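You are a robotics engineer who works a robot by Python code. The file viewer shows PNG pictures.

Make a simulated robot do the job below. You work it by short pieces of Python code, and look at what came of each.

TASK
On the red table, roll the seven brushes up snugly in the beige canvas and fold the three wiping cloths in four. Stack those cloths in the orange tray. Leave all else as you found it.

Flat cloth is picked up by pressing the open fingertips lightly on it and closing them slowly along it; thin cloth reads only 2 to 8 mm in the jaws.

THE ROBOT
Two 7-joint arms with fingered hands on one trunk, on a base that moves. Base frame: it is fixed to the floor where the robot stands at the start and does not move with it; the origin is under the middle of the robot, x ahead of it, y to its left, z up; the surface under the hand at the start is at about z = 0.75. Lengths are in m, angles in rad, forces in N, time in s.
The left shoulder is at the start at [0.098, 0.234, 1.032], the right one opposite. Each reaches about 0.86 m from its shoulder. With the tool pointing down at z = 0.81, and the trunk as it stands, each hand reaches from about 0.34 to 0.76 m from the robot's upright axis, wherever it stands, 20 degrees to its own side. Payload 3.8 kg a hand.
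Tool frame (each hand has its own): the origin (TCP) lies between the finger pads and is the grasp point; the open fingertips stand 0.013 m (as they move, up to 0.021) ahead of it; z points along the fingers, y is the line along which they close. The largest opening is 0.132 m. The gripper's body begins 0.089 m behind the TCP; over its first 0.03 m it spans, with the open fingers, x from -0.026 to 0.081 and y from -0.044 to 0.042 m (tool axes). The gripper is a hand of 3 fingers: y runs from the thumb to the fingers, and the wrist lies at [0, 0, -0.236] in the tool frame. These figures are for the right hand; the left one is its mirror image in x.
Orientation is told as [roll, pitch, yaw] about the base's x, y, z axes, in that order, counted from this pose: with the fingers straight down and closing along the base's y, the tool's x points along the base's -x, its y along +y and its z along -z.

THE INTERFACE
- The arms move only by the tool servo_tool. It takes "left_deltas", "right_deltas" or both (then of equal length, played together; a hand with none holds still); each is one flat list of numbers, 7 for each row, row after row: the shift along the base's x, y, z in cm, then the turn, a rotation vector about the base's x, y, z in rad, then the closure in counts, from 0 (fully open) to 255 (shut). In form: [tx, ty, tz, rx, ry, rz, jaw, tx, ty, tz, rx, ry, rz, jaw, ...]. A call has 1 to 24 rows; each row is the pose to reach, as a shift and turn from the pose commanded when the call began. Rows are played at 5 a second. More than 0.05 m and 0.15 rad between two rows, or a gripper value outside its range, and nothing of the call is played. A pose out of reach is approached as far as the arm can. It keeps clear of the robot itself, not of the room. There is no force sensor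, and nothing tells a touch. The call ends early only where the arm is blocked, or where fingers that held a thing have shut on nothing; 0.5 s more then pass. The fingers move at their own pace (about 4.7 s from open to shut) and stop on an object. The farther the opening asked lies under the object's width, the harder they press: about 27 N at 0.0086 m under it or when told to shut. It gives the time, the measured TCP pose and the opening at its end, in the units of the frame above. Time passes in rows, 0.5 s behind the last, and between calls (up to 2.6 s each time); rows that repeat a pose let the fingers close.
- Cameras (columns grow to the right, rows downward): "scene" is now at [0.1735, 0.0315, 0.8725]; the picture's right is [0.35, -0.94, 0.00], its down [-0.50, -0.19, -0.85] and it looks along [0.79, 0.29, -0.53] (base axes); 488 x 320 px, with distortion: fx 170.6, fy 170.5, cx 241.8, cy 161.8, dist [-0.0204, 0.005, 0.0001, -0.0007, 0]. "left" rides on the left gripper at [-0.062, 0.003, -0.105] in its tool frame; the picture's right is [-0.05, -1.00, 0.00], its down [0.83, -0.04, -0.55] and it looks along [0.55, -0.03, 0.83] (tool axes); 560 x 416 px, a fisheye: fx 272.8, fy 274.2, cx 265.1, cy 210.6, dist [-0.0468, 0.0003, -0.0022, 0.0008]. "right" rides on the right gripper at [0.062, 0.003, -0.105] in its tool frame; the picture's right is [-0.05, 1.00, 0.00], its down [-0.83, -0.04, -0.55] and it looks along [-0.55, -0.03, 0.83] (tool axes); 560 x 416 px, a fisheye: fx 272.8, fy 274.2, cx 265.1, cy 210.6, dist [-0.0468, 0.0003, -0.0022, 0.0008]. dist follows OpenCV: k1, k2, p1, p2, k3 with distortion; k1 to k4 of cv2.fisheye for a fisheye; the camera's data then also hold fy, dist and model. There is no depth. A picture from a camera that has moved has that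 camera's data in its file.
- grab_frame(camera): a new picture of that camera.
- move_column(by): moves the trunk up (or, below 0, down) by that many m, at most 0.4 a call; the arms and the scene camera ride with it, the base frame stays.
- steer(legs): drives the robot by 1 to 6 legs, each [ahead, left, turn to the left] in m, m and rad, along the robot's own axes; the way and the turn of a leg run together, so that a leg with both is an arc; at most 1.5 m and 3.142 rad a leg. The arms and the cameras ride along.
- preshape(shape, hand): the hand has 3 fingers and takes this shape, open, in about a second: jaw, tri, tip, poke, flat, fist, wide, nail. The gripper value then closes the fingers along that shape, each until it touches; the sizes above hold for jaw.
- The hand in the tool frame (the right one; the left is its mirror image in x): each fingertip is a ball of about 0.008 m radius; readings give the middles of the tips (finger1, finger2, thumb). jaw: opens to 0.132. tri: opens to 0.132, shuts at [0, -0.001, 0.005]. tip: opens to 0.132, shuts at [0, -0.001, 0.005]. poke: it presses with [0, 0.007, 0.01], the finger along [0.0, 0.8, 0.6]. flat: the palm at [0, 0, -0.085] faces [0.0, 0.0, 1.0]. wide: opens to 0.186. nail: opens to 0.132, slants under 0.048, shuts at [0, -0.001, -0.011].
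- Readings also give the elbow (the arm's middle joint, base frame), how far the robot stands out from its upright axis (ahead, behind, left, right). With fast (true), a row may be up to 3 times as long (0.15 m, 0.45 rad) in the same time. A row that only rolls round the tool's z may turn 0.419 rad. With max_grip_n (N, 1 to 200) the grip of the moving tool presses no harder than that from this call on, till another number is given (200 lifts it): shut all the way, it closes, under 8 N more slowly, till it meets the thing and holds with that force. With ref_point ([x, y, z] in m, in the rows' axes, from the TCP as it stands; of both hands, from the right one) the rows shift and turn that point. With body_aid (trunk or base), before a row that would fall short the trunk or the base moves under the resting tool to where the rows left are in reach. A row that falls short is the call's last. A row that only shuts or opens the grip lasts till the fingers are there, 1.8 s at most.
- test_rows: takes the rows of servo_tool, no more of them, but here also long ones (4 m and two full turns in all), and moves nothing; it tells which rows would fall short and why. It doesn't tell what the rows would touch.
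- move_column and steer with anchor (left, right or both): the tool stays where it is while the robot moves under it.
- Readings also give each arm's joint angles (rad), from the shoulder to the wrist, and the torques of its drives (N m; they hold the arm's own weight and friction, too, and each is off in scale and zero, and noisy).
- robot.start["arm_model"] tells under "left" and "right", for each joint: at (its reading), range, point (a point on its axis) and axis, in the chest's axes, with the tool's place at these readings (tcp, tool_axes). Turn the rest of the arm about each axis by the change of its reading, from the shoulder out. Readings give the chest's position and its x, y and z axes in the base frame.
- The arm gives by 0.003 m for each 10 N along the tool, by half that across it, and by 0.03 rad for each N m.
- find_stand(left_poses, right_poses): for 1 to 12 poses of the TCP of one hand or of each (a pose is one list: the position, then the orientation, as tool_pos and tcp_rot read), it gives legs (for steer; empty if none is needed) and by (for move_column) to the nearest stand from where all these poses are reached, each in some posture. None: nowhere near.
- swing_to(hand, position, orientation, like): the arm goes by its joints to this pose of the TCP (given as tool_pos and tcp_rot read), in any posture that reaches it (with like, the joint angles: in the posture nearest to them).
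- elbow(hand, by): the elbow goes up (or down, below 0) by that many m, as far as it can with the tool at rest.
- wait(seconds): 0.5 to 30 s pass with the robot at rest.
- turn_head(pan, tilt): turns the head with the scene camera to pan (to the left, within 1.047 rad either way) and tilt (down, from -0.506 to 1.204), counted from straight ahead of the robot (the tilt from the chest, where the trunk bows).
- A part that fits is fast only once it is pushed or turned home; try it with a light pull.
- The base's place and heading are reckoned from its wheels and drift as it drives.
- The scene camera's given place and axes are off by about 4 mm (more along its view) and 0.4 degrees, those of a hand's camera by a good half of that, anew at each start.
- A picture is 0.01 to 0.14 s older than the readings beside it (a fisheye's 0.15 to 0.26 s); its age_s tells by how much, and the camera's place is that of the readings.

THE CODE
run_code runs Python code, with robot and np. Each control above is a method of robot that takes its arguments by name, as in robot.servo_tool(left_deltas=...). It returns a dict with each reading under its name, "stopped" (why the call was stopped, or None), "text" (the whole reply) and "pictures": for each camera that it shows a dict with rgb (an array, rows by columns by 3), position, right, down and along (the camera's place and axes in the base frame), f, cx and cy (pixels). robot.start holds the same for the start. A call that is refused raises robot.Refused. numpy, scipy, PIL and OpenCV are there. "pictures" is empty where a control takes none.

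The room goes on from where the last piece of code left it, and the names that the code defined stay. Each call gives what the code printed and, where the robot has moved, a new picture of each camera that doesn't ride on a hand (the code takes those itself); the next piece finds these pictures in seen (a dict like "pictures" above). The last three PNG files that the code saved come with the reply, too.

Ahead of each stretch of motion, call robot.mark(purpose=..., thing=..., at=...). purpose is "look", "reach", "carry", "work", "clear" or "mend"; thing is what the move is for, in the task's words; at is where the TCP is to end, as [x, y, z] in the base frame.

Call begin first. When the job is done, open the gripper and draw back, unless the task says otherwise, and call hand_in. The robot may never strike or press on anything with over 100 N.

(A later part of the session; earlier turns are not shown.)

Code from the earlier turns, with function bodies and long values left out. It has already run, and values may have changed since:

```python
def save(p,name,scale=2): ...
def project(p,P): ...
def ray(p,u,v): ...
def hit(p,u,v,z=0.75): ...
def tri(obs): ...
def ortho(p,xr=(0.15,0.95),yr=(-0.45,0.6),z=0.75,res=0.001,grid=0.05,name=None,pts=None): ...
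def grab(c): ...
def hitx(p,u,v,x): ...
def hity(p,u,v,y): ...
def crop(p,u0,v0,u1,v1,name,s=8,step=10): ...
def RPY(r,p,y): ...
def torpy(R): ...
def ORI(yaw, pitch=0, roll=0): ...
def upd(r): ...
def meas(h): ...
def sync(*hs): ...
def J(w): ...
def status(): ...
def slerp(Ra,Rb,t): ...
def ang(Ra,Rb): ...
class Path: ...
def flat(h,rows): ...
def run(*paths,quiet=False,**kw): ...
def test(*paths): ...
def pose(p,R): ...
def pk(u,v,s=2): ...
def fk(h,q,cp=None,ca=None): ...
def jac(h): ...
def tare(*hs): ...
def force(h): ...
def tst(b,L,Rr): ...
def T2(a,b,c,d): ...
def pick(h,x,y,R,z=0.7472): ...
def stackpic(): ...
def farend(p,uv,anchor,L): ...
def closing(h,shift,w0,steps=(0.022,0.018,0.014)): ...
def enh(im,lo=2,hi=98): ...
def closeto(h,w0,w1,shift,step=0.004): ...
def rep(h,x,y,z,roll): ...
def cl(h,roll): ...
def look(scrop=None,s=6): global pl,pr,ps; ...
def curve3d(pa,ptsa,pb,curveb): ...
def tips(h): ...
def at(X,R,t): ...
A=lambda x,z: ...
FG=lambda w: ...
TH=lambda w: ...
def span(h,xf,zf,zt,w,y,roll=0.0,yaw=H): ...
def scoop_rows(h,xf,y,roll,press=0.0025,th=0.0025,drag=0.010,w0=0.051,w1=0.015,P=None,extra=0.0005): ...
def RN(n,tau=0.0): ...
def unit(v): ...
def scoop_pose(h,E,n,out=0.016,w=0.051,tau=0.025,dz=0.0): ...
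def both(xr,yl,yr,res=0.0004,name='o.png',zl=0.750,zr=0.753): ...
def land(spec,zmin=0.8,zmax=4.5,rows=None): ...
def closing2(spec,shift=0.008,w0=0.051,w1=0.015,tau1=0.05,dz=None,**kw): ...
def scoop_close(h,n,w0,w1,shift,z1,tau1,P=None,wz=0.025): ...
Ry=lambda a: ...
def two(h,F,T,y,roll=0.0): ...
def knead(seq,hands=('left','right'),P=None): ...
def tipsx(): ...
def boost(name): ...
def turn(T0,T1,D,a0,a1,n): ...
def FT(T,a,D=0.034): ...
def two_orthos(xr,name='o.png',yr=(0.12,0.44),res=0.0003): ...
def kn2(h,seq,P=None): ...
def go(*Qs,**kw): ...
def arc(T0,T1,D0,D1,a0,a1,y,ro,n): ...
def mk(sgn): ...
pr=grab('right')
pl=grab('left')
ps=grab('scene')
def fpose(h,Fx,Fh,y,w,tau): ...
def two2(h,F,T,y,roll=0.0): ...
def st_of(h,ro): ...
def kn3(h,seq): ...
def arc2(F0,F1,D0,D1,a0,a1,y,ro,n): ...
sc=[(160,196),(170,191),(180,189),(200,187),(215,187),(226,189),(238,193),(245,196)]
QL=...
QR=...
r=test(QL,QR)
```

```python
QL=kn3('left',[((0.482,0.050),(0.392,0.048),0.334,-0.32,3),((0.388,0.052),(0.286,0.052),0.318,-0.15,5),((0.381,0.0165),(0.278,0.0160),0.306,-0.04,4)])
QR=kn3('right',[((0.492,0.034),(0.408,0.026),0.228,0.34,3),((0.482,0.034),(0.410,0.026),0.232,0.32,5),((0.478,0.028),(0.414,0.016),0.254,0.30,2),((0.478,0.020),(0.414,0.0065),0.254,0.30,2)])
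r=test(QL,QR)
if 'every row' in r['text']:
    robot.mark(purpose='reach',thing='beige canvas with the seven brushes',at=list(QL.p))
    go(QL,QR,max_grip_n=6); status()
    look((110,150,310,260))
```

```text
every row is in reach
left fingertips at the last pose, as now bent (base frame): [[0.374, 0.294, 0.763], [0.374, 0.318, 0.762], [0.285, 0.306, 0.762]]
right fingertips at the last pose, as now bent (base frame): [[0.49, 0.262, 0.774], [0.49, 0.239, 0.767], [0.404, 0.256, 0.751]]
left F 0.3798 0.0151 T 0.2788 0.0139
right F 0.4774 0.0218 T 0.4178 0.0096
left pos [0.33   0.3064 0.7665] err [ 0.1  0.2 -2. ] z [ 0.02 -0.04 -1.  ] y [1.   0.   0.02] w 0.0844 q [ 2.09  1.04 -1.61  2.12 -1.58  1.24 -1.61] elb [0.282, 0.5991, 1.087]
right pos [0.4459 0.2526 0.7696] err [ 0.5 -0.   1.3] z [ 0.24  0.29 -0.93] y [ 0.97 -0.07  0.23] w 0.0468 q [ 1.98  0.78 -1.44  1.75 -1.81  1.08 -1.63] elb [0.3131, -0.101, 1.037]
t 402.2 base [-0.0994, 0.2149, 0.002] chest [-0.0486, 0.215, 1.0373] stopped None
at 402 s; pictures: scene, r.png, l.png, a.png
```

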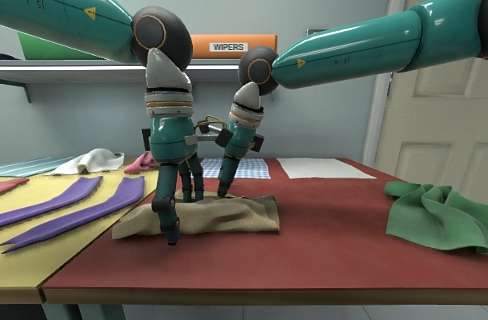

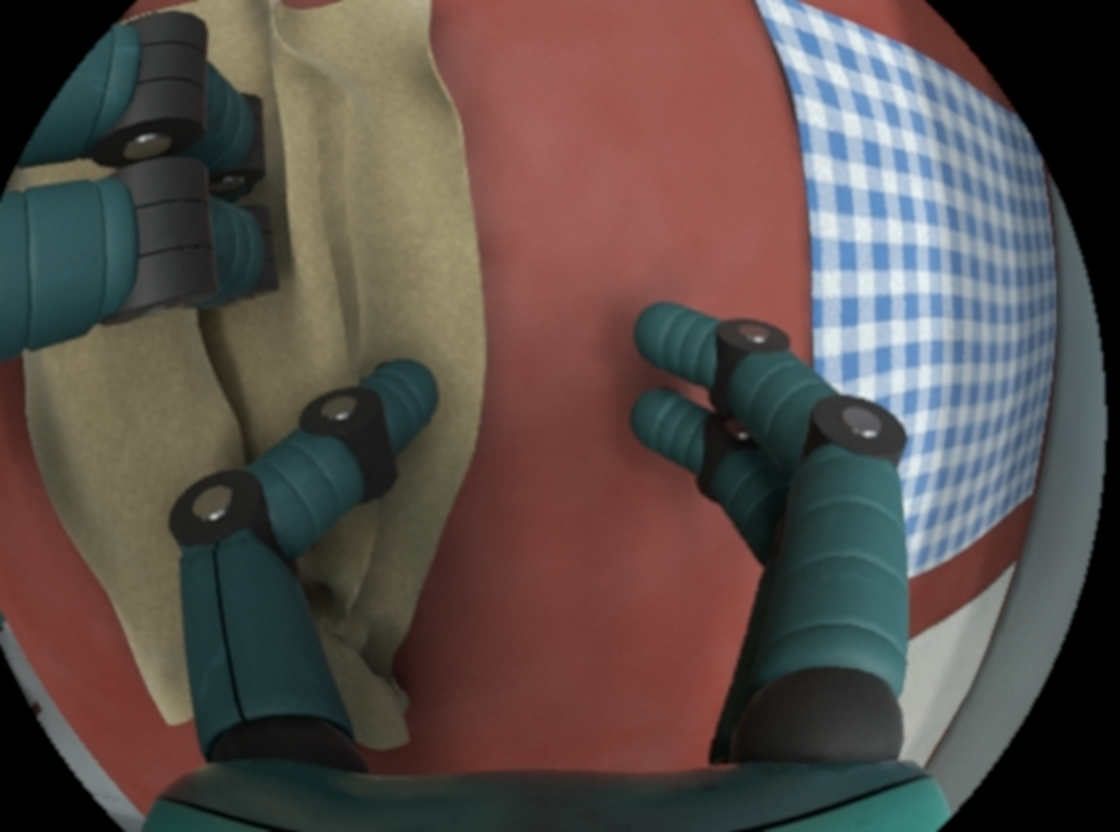

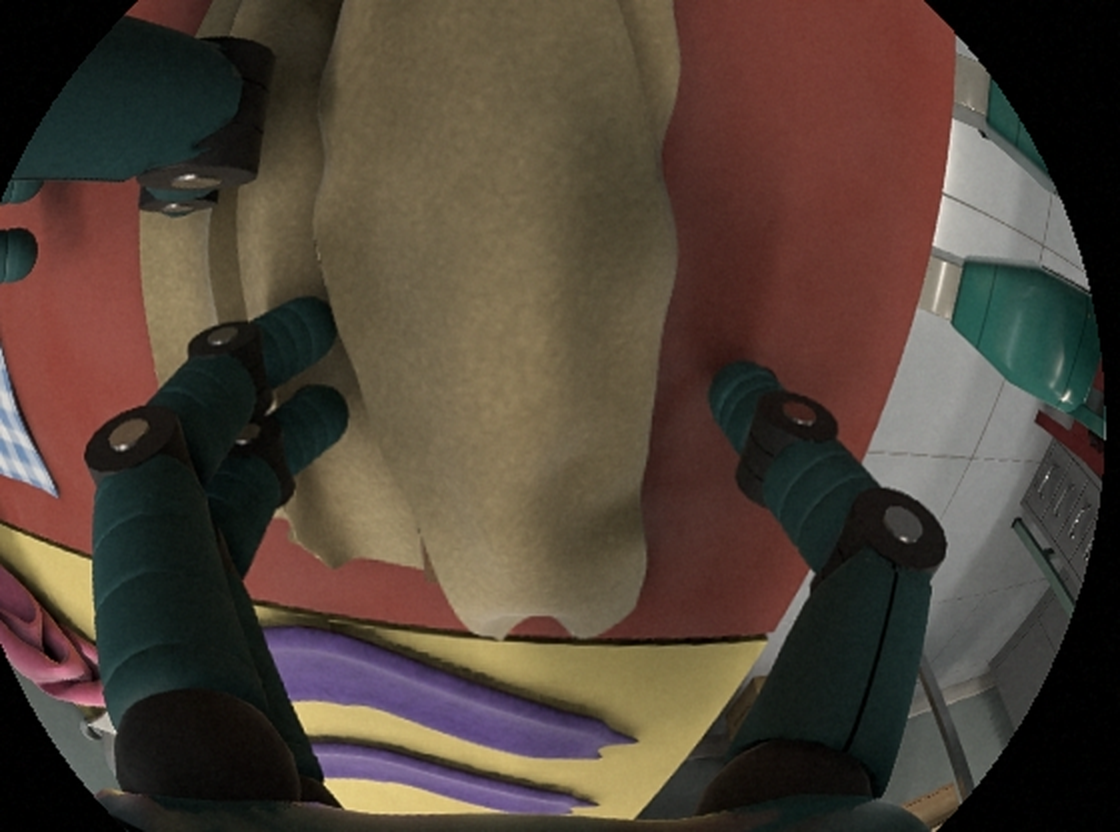

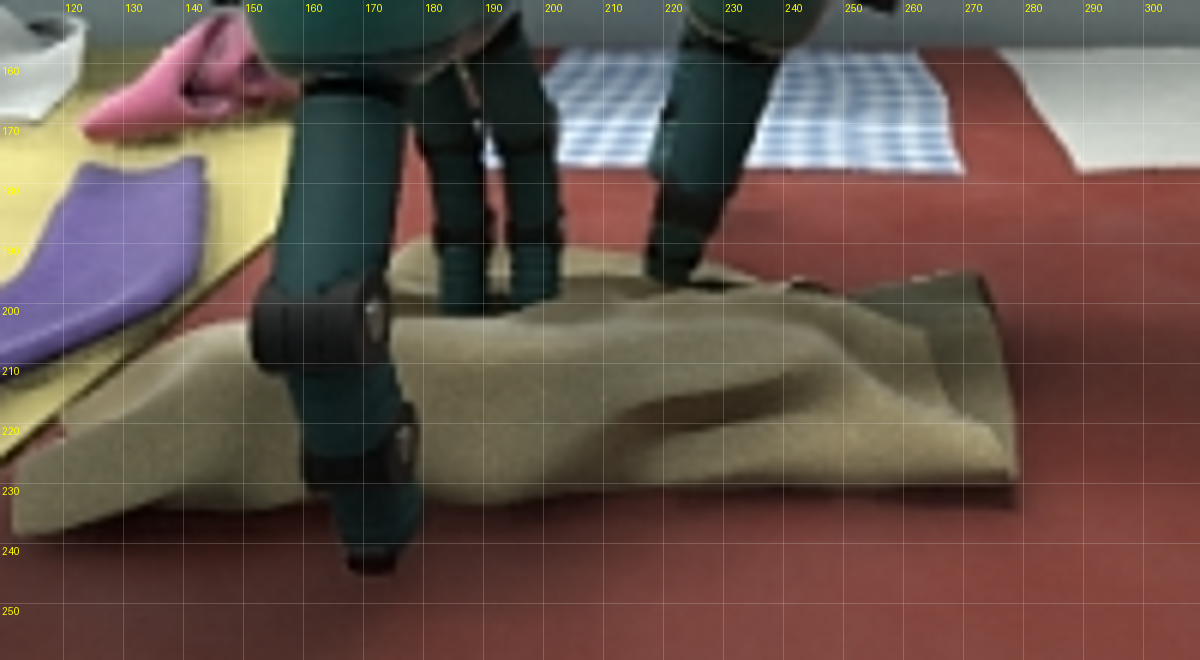

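```python
QL=kn3('left',[((0.372,0.0150),(0.279,0.0150),0.300,-0.04,2),((0.347,0.0148),(0.280,0.0150),0.294,-0.04,8)])
robot.mark(purpose='work',thing='beige canvas with the seven brushes',at=list(QL.p))
go(QL,max_grip_n=6); status()
look((110,150,310,260))
```

```text
left F 0.3465 0.0127 T 0.2816 0.0131
right F 0.4798 0.0235 T 0.4173 0.0097
left pos [0.3138 0.2945 0.7653] err [-0.1  0.3 -1.9] z [ 0.02 -0.04 -1.  ] y [1.   0.   0.02] w 0.0479 q [ 2.09  1.01 -1.6   2.16 -1.6   1.25 -1.53] elb [0.2869, 0.5901, 1.0859]
right pos [0.4483 0.2524 0.7712] err [ 2.9 -0.2  2.9] z [ 0.24  0.29 -0.93] y [ 0.97 -0.07  0.23] w 0.0481 q [ 1.98  0.78 -1.44  1.74 -1.81  1.08 -1.64] elb [0.3131, -0.101, 1.037]
t 404.7 base [-0.0993, 0.2149, 0.002] chest [-0.0484, 0.215, 1.0373] stopped None
at 405 s; pictures: scene, r.png, l.png, a.png
```

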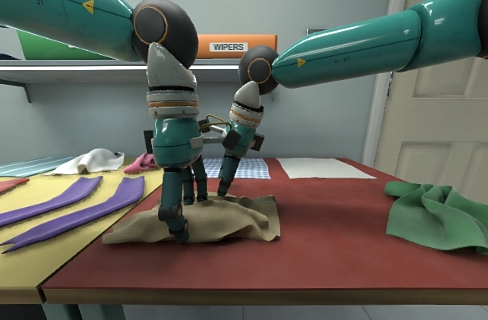

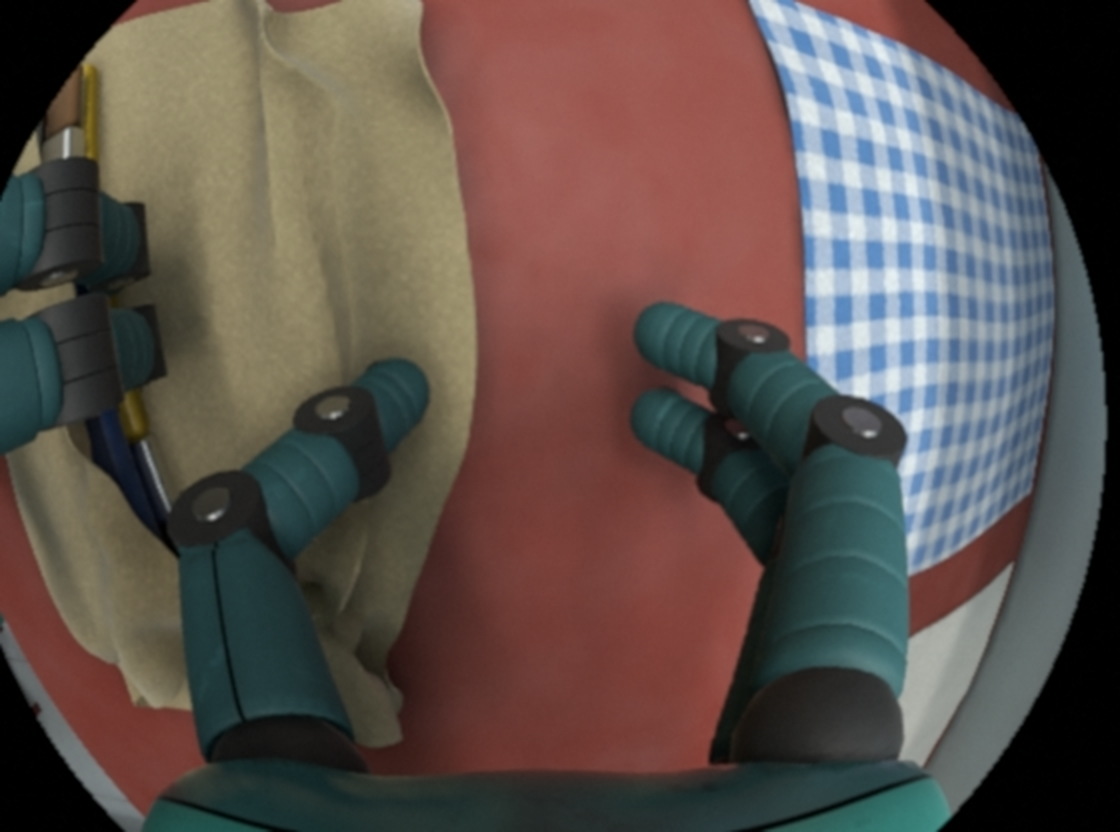

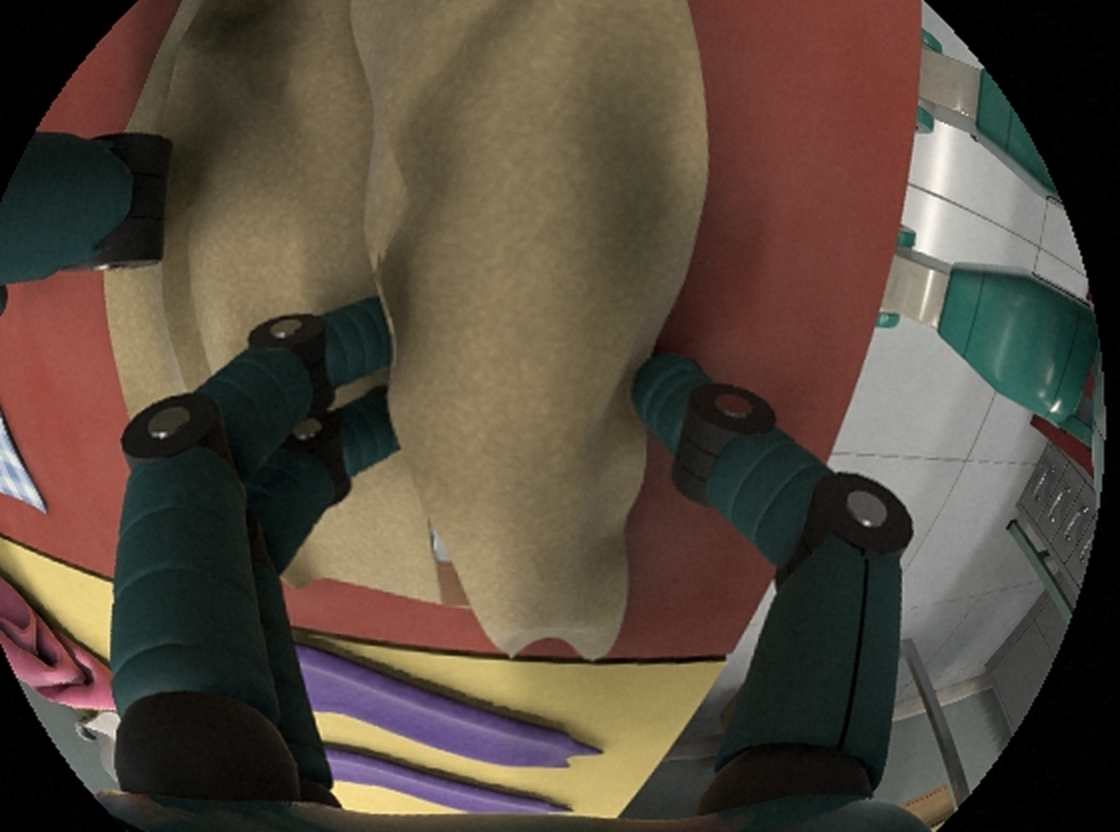

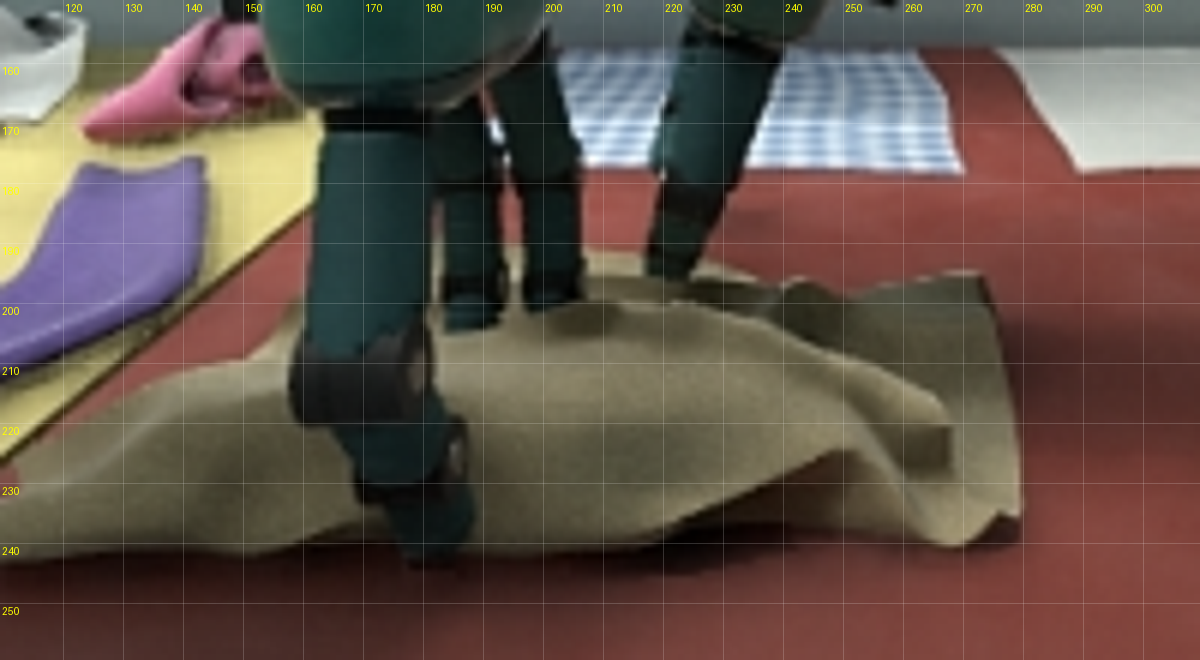

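```python
QL=kn3('left',[((0.346,0.0135),(0.262,0.030),0.294,-0.04,5),((0.330,0.0128),(0.246,0.030),0.294,-0.04,6)])
robot.mark(purpose='work',thing='seven brushes',at=list(QL.p))
go(QL,max_grip_n=6)
look((110,150,310,260))
```

```text
left F 0.3298 0.0115 T 0.2466 0.028
right F 0.4792 0.0229 T 0.4165 0.0093
at 408 s; pictures: scene, r.png, l.png, a.png
```

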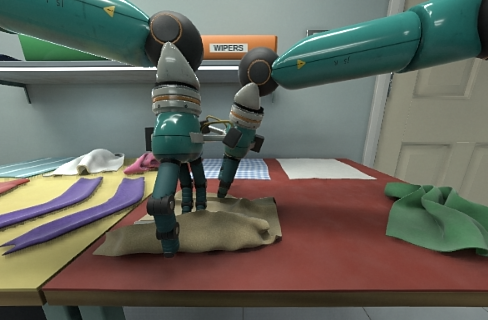

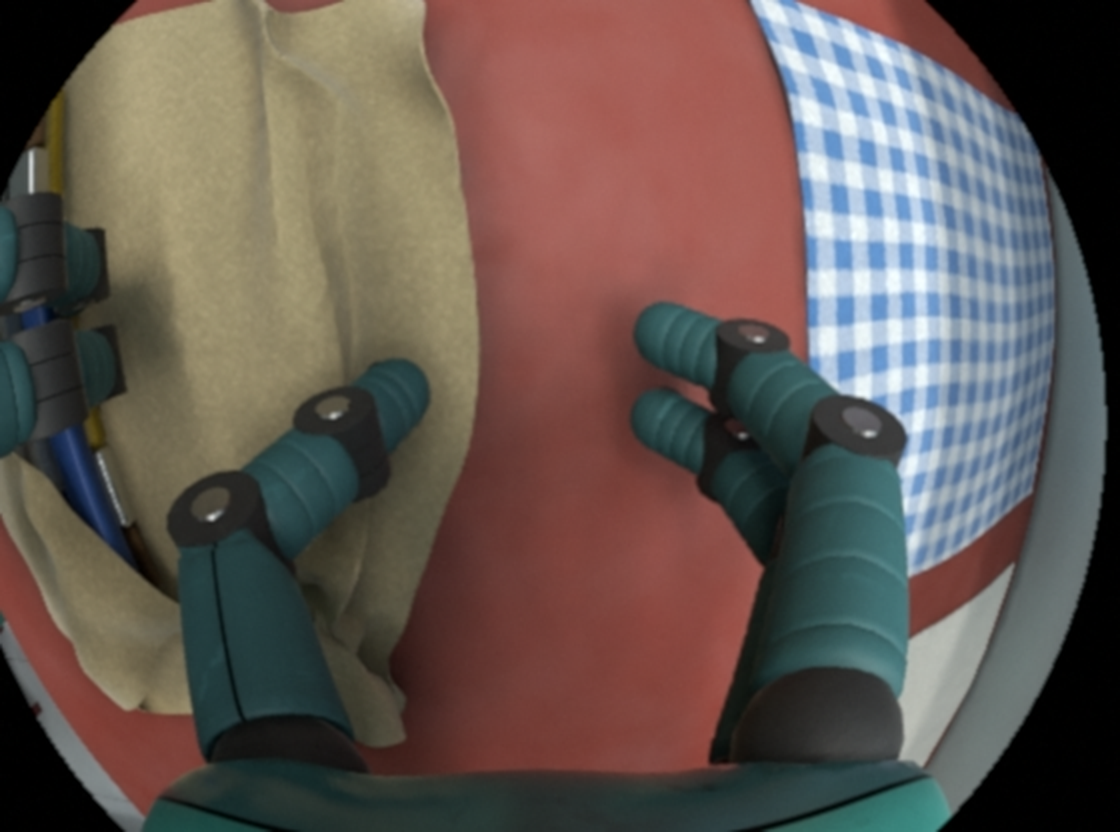

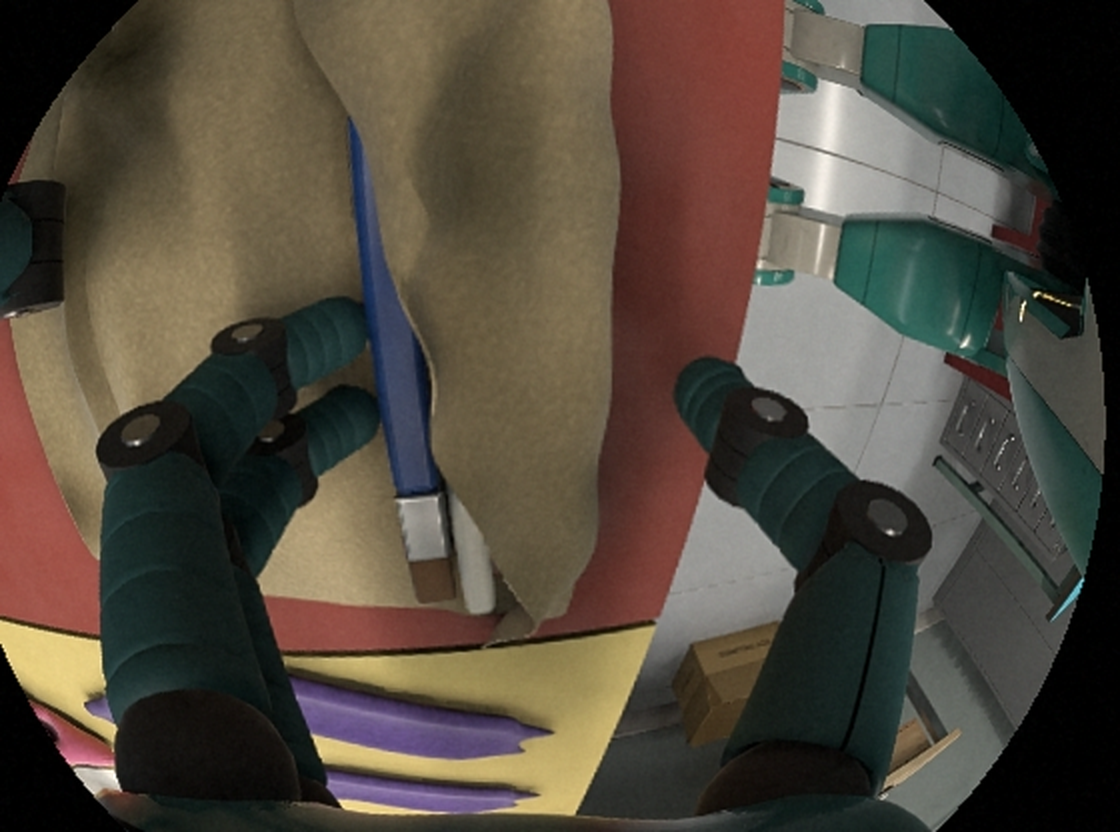

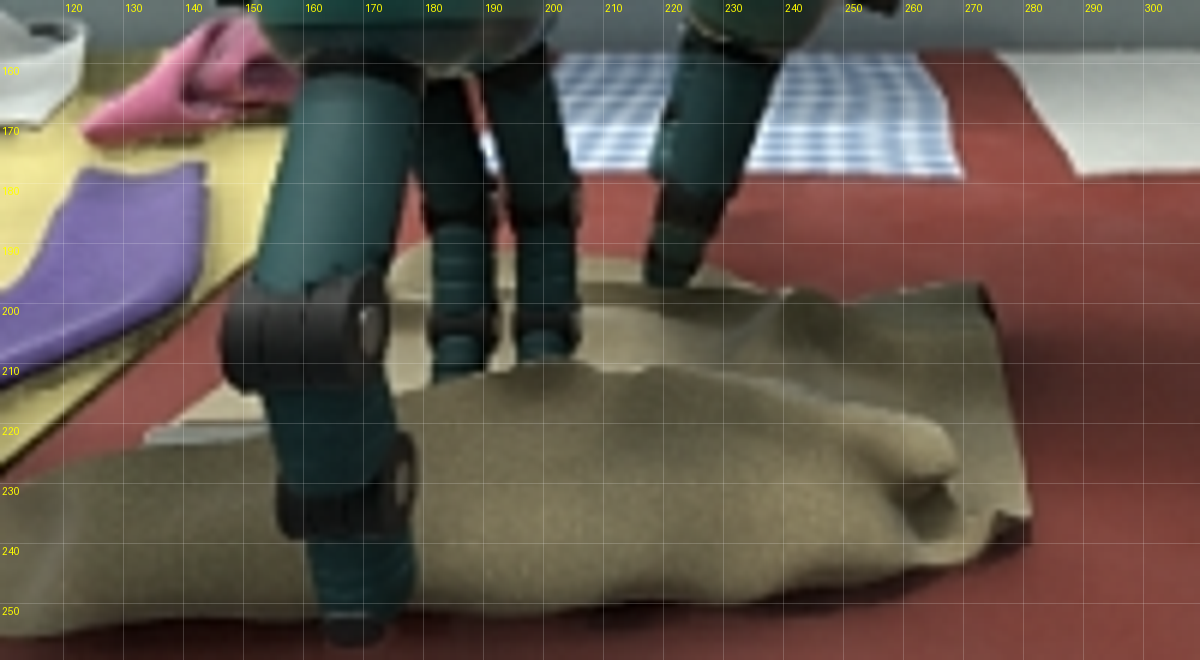

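```python
ortho(pl,xr=(0.24,0.40),yr=(0.20,0.42),z=0.760,res=0.00022,grid=0.02,name='b.png',pts=list(tips('left')))
ortho(pr,xr=(0.26,0.46),yr=(0.12,0.42),z=0.757,res=0.0003,grid=0.02,name='c.png',pts=list(tips('right')))
print('blue tip',tri([(pl,217,300),(ps,133,222)]), hit(pl,217,300,0.765), 'white',hit(pl,240,306,0.765),'edge',hit(pl,200,303,0.749),hit(pl,150,298,0.749))
```

```text
blue tip (array([0.31596964, 0.38034812, 0.75925392]), [0.0027684240657813467, 0.0027684240657813407]) [0.31553042 0.36916949 0.765     ] white [0.30115933 0.37734733 0.765     ] edge [0.32882993 0.39045847 0.749     ] [0.36498177 0.3827546  0.749     ]
at 408 s; pictures: b.png, c.png
```

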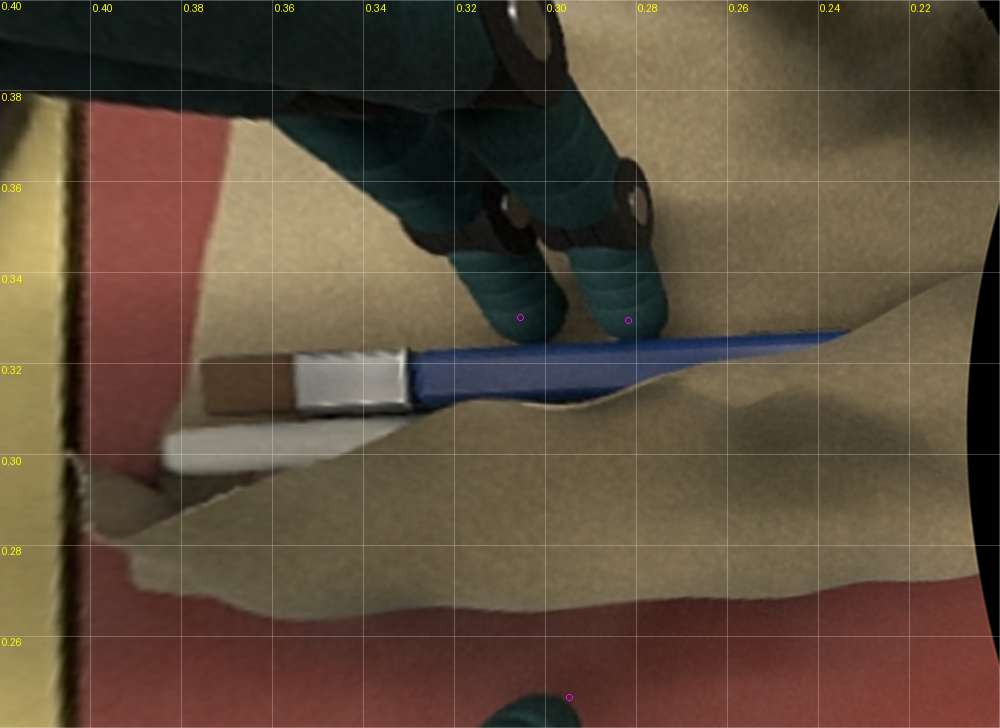

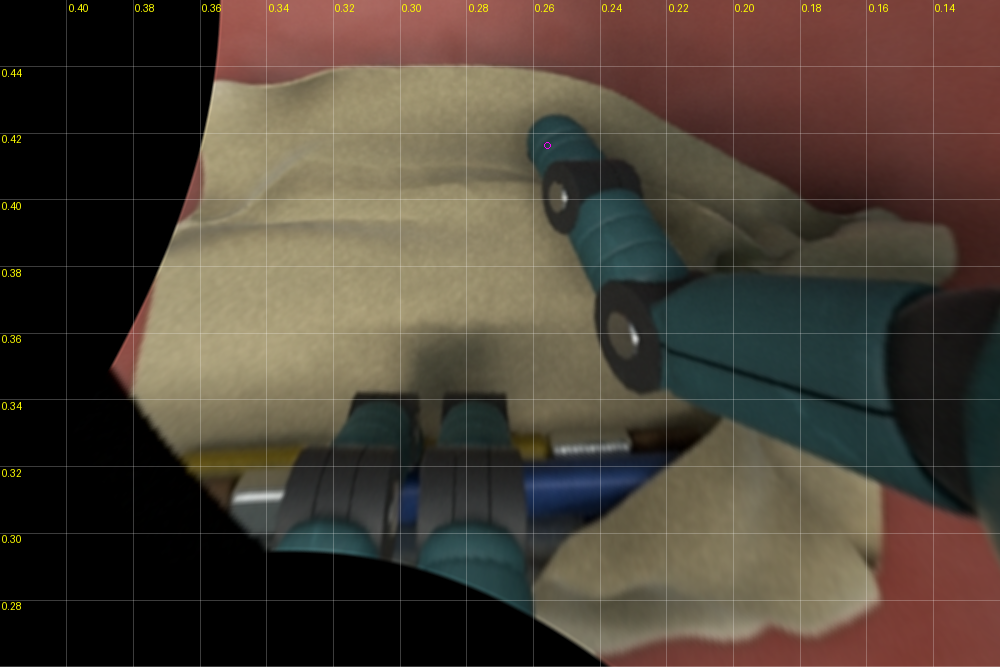

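```python
QL=kn3('left',[((0.330,0.0130),(0.250,0.0150),0.292,-0.03,3),((0.326,0.0130),(0.259,0.0140),0.290,-0.03,4),((0.314,0.0130),(0.260,0.0140),0.290,-0.03,6)])
robot.mark(purpose='work',thing='seven brushes',at=list(QL.p))
go(QL,max_grip_n=6); status()
look((110,170,310,280))
```

```text
left F 0.3188 0.0131 T 0.2589 0.0138
right F 0.479 0.0228 T 0.4163 0.0092
left pos [0.288  0.2899 0.7652] err [ 0.5 -0.2 -0.6] z [ 0.01 -0.03 -1.  ] y [ 1.   -0.    0.01] w 0.0427 q [ 2.1   0.99 -1.61  2.22 -1.61  1.25 -1.45] elb [0.289, 0.584, 1.087]
right pos [0.4474 0.2525 0.7706] err [ 2.  -0.1  2.3] z [ 0.24  0.29 -0.93] y [ 0.97 -0.07  0.23] w 0.0481 q [ 1.97  0.78 -1.44  1.74 -1.81  1.08 -1.64] elb [0.3121, -0.1001, 1.0379]
t 415.7 base [-0.0994, 0.2149, 0.002] chest [-0.0493, 0.2149, 1.0394] stopped None
at 416 s; pictures: scene, r.png, l.png, a.png
```

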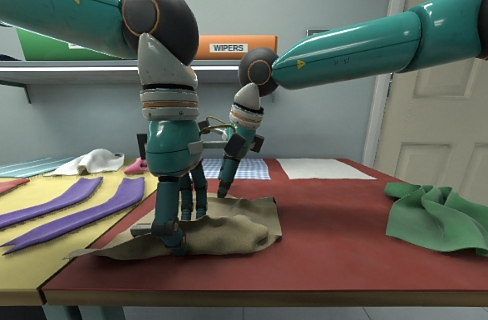

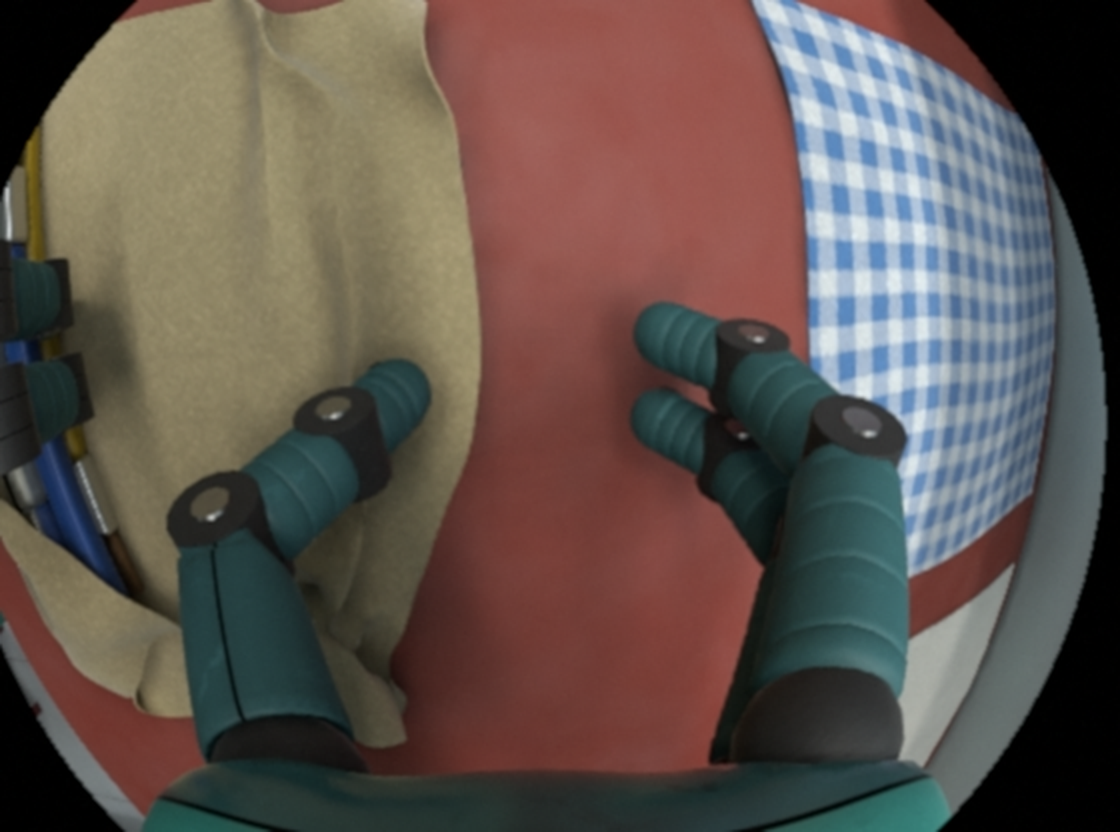

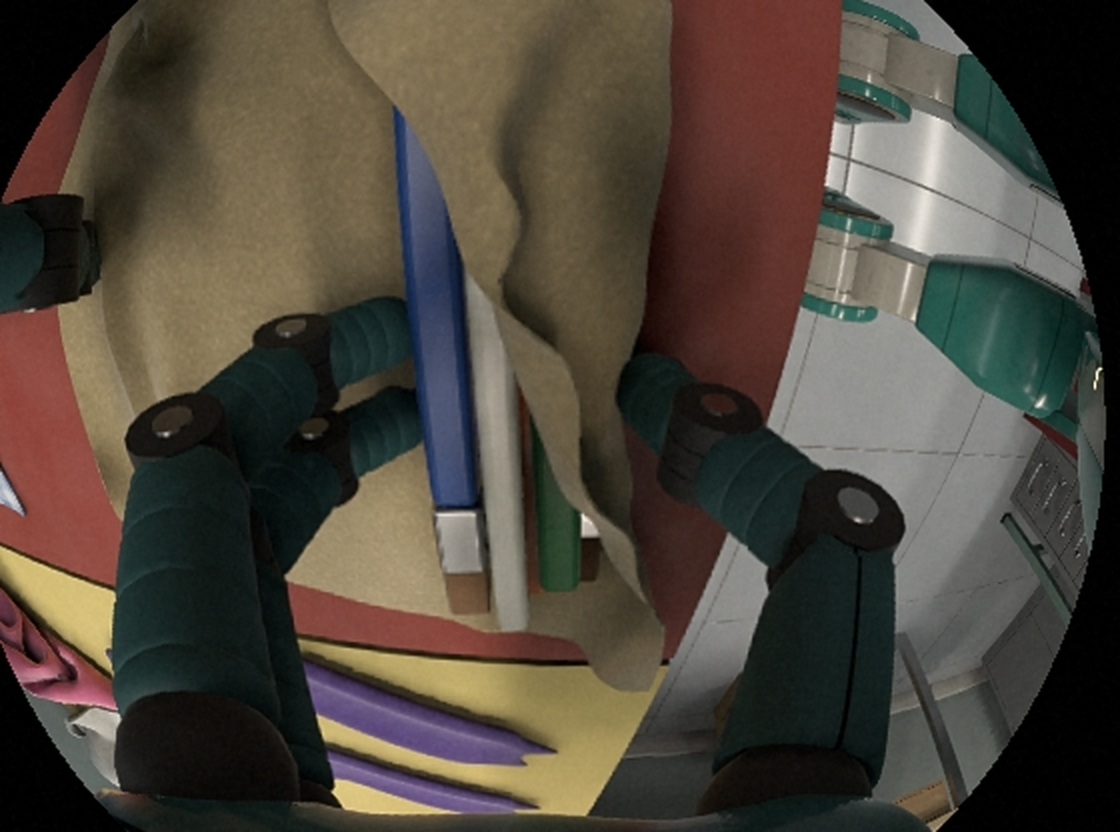

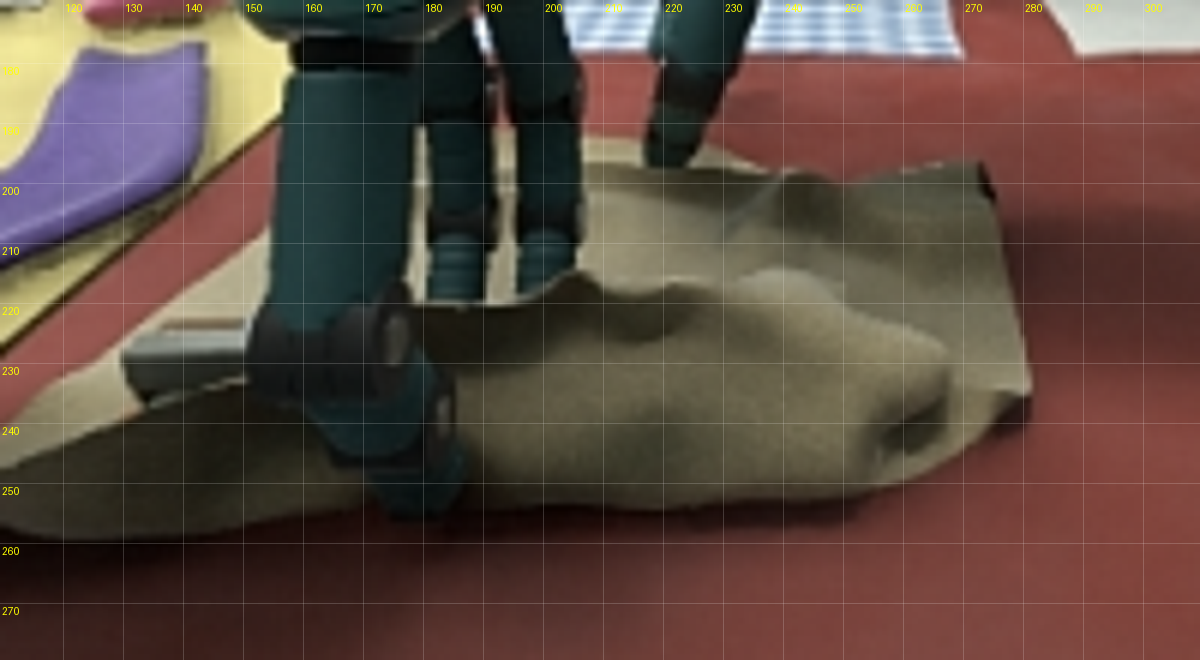

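```python
sc=[(111,247),(125,242),(140,237),(150,233),(178,220),(195,220),(205,215),(214,219),(225,217),(238,214),(250,221),(265,227)]
curve3d(pl,[(166,10),(180,35),(200,54),(228,120),(250,155),(268,200),(290,255),(325,310)],ps,sc)
for n,(u,v),(a,b) in [('white',(256,314),(128,229)),('blue',(234,305),(137,223))]: print(n,tri([(pl,u,v),(ps,a,b)]))
ortho(pl,xr=(0.23,0.36),yr=(0.18,0.42),z=0.768,res=0.00022,grid=0.02,name='b.png',pts=list(tips('left')))
```

```text
(166, 10) [0.335  0.2048 0.7532] 0.0002
(180, 35) [0.3217 0.2206 0.7722] 0.0
(200, 54) [0.3131 0.2289 0.7754] 0.0001
(228, 120) [0.3026 0.2535 0.7761] 0.0
(250, 155) [0.2938 0.2629 0.7866] 0.0
(268, 200) [0.2869 0.2813 0.7843] 0.0003
(290, 255) [0.2765 0.3047 0.7867] 0.0002
(325, 310) [0.2497 0.3559 0.7766] 0.0
white (array([0.28950969, 0.37157561, 0.76823034]), [6.093810874084082e-05, 6.0938108741047645e-05])
blue (array([0.30346945, 0.36671442, 0.76719077]), [0.0011899859019427106, 0.0011899859019427433])
at 416 s; pictures: b.png
```

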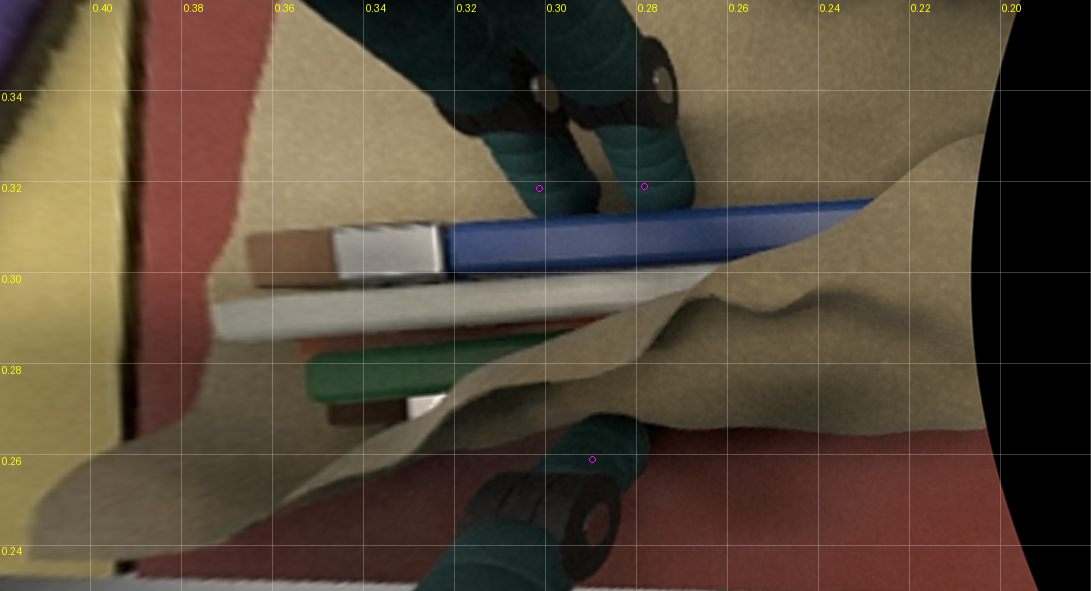

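```python
QR=kn3('right',[((0.504,0.020),(0.440,0.0068),0.254,0.30,7)])
robot.mark(purpose='work',thing='outer flap of the beige canvas',at=list(QR.p))
go(QR,max_grip_n=6); status()
look((130,170,310,280))
```

```text
left F 0.3184 0.0133 T 0.2585 0.014
right F 0.5017 0.0228 T 0.4404 0.0091
left pos [0.2876 0.29   0.7654] err [ 0.1 -0.1 -0.4] z [ 0.01 -0.03 -1.  ] y [ 1.   -0.    0.01] w 0.0427 q [ 2.1   0.99 -1.61  2.22 -1.61  1.25 -1.45] elb [0.289, 0.584, 1.087]
right pos [0.4701 0.2535 0.7709] err [-1.3  0.9  2.5] z [ 0.23  0.29 -0.93] y [ 0.97 -0.07  0.22] w 0.0464 q [ 1.97  0.75 -1.43  1.63 -1.76  1.07 -1.74] elb [0.3141, -0.0934, 1.035]
t 417.5 base [-0.0994, 0.2149, 0.002] chest [-0.0497, 0.2149, 1.0392] stopped None
at 418 s; pictures: scene, r.png, l.png, a.png
```

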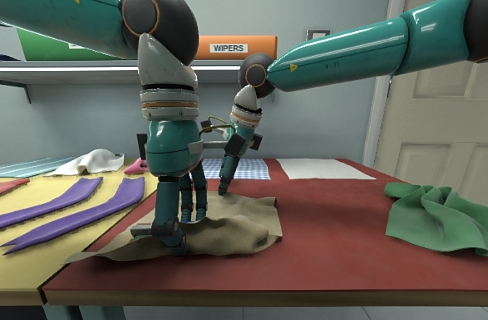

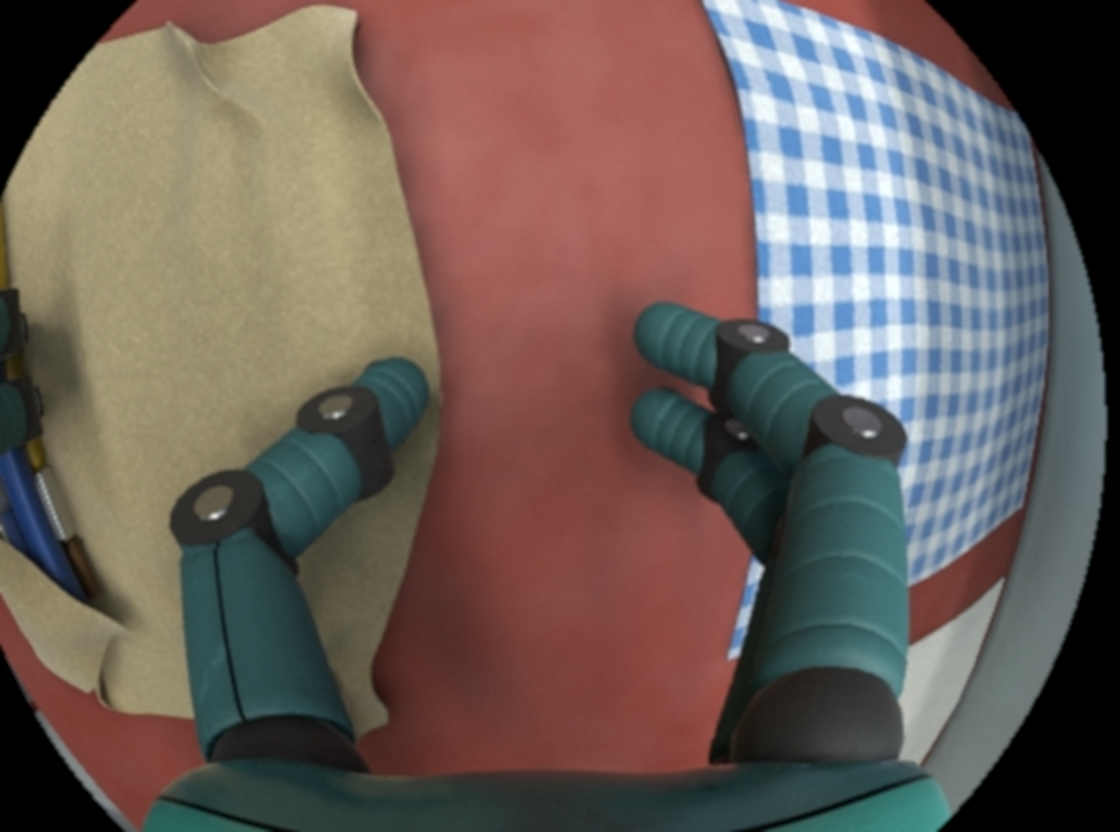

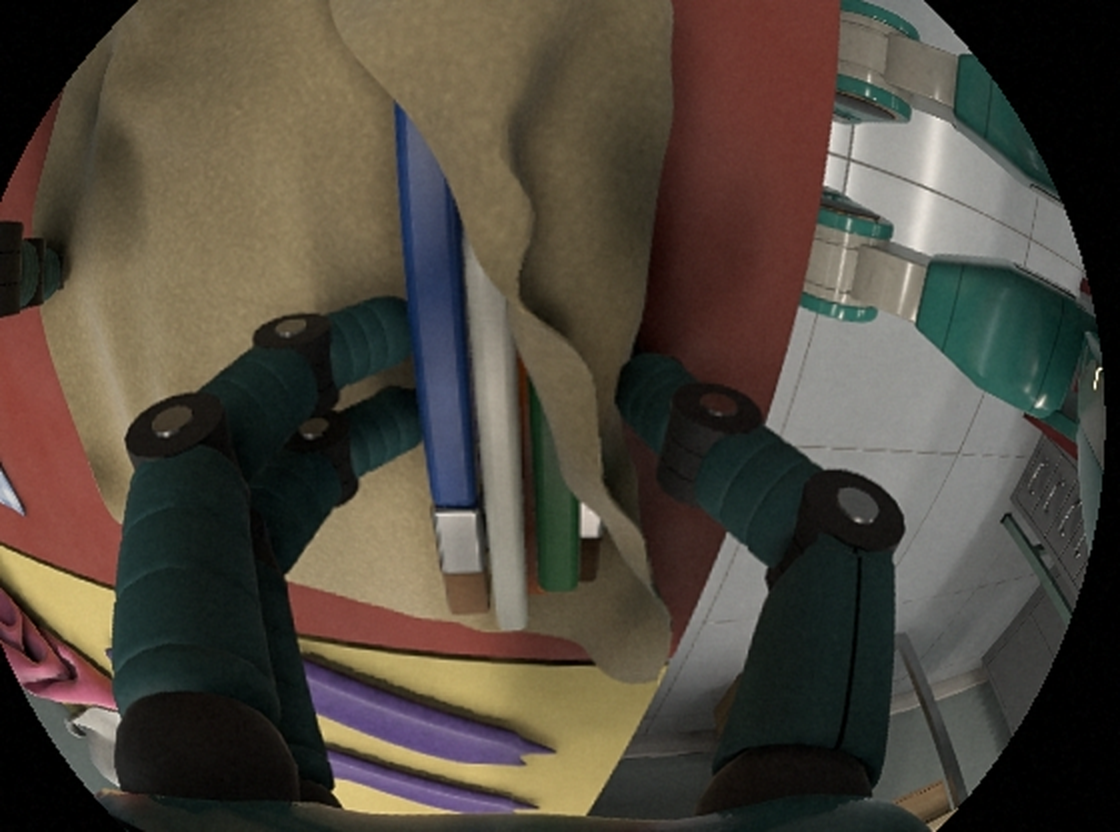

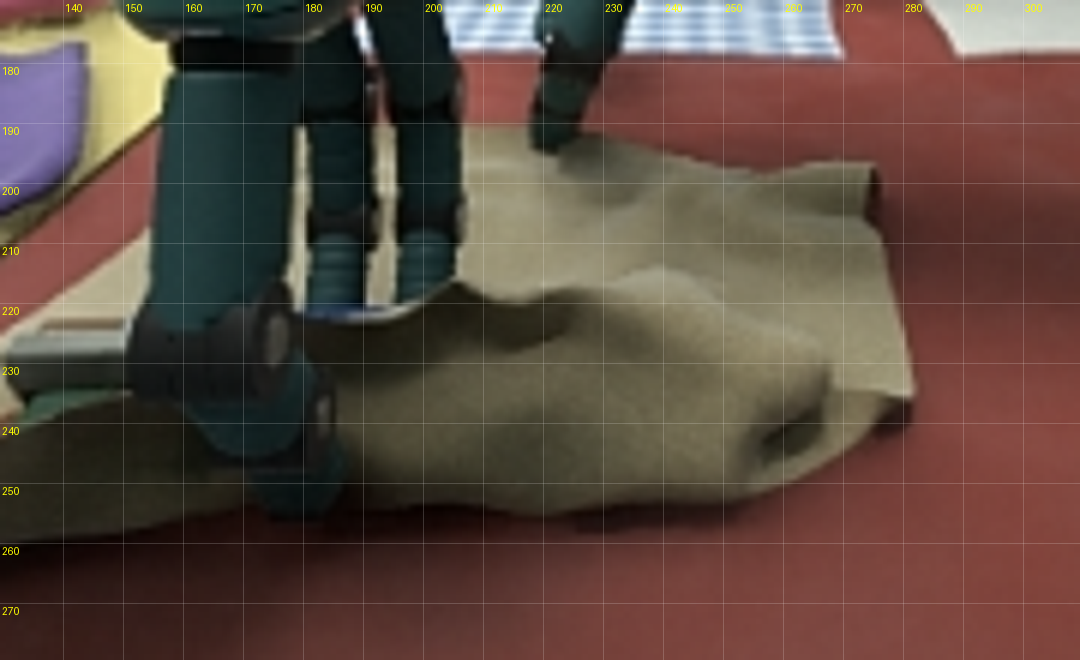

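```python
ortho(pr,xr=(0.27,0.48),yr=(0.10,0.42),z=0.753,res=0.0003,grid=0.02,name='c.png',pts=list(tips('right')))
ortho(ps,xr=(0.22,0.48),yr=(0.10,0.44),z=0.752,res=0.0004,grid=0.02,name='b.png')
```

```text
at 418 s; pictures: c.png, b.png
```

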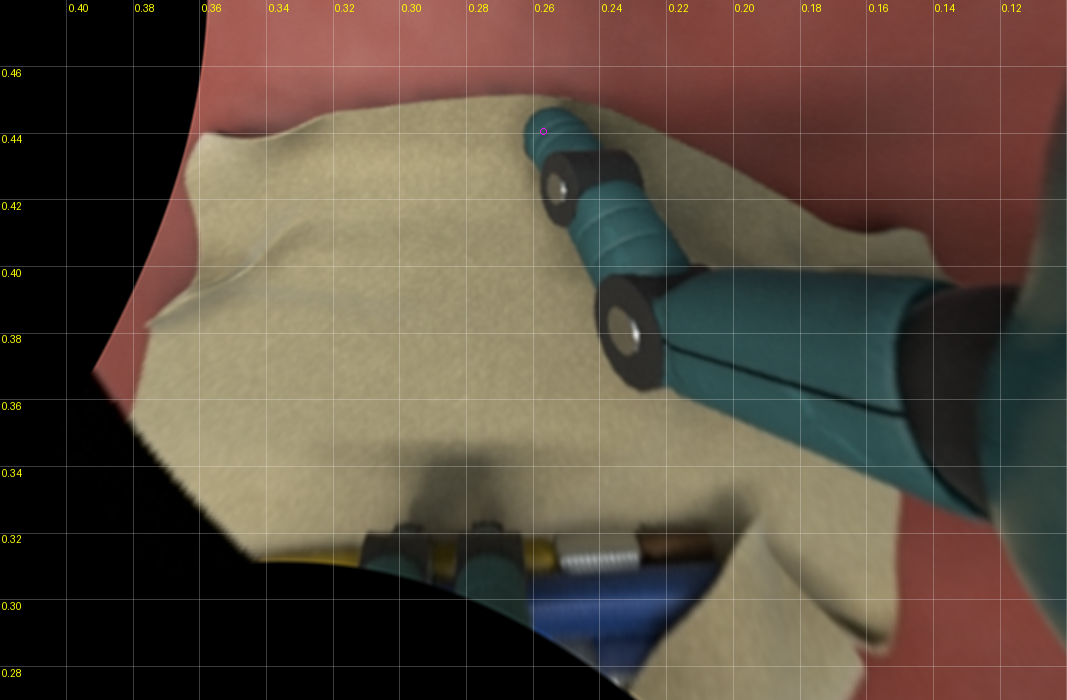

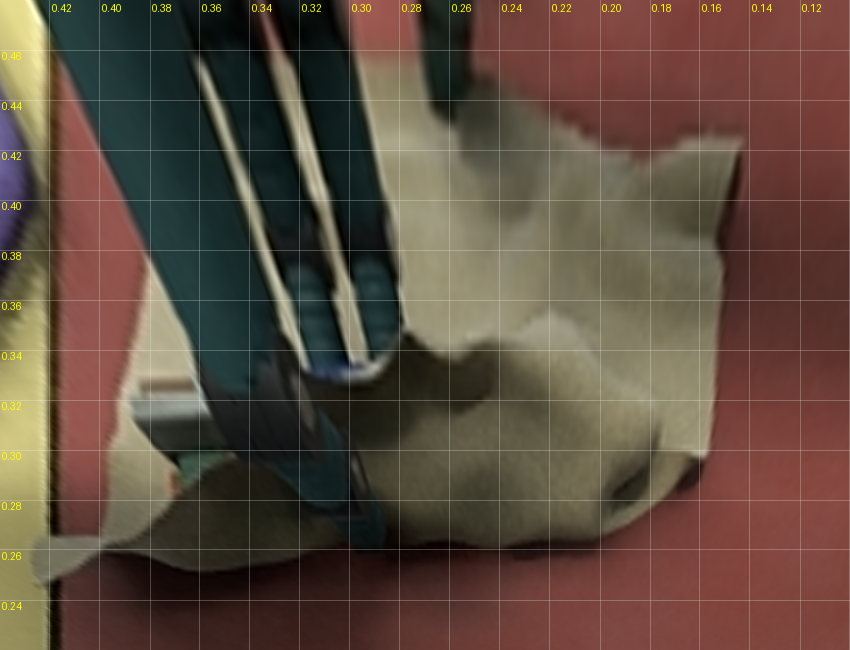

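```python
p0=robot.start['pictures']['scene']
print(p0.keys())
ortho(p0,xr=(0.20,0.56),yr=(0.08,0.46),z=0.752,res=0.0004,grid=0.02,name='b.png')
crop(p0,40,80,300,260,'a.png',s=4)
```

```text
dict_keys(['position', 'right', 'down', 'along', 'f', 'cx', 'cy', 'fy', 'dist', 'model', 'age_s', 'rgb'])
at 418 s; pictures: b.png, a.png
```

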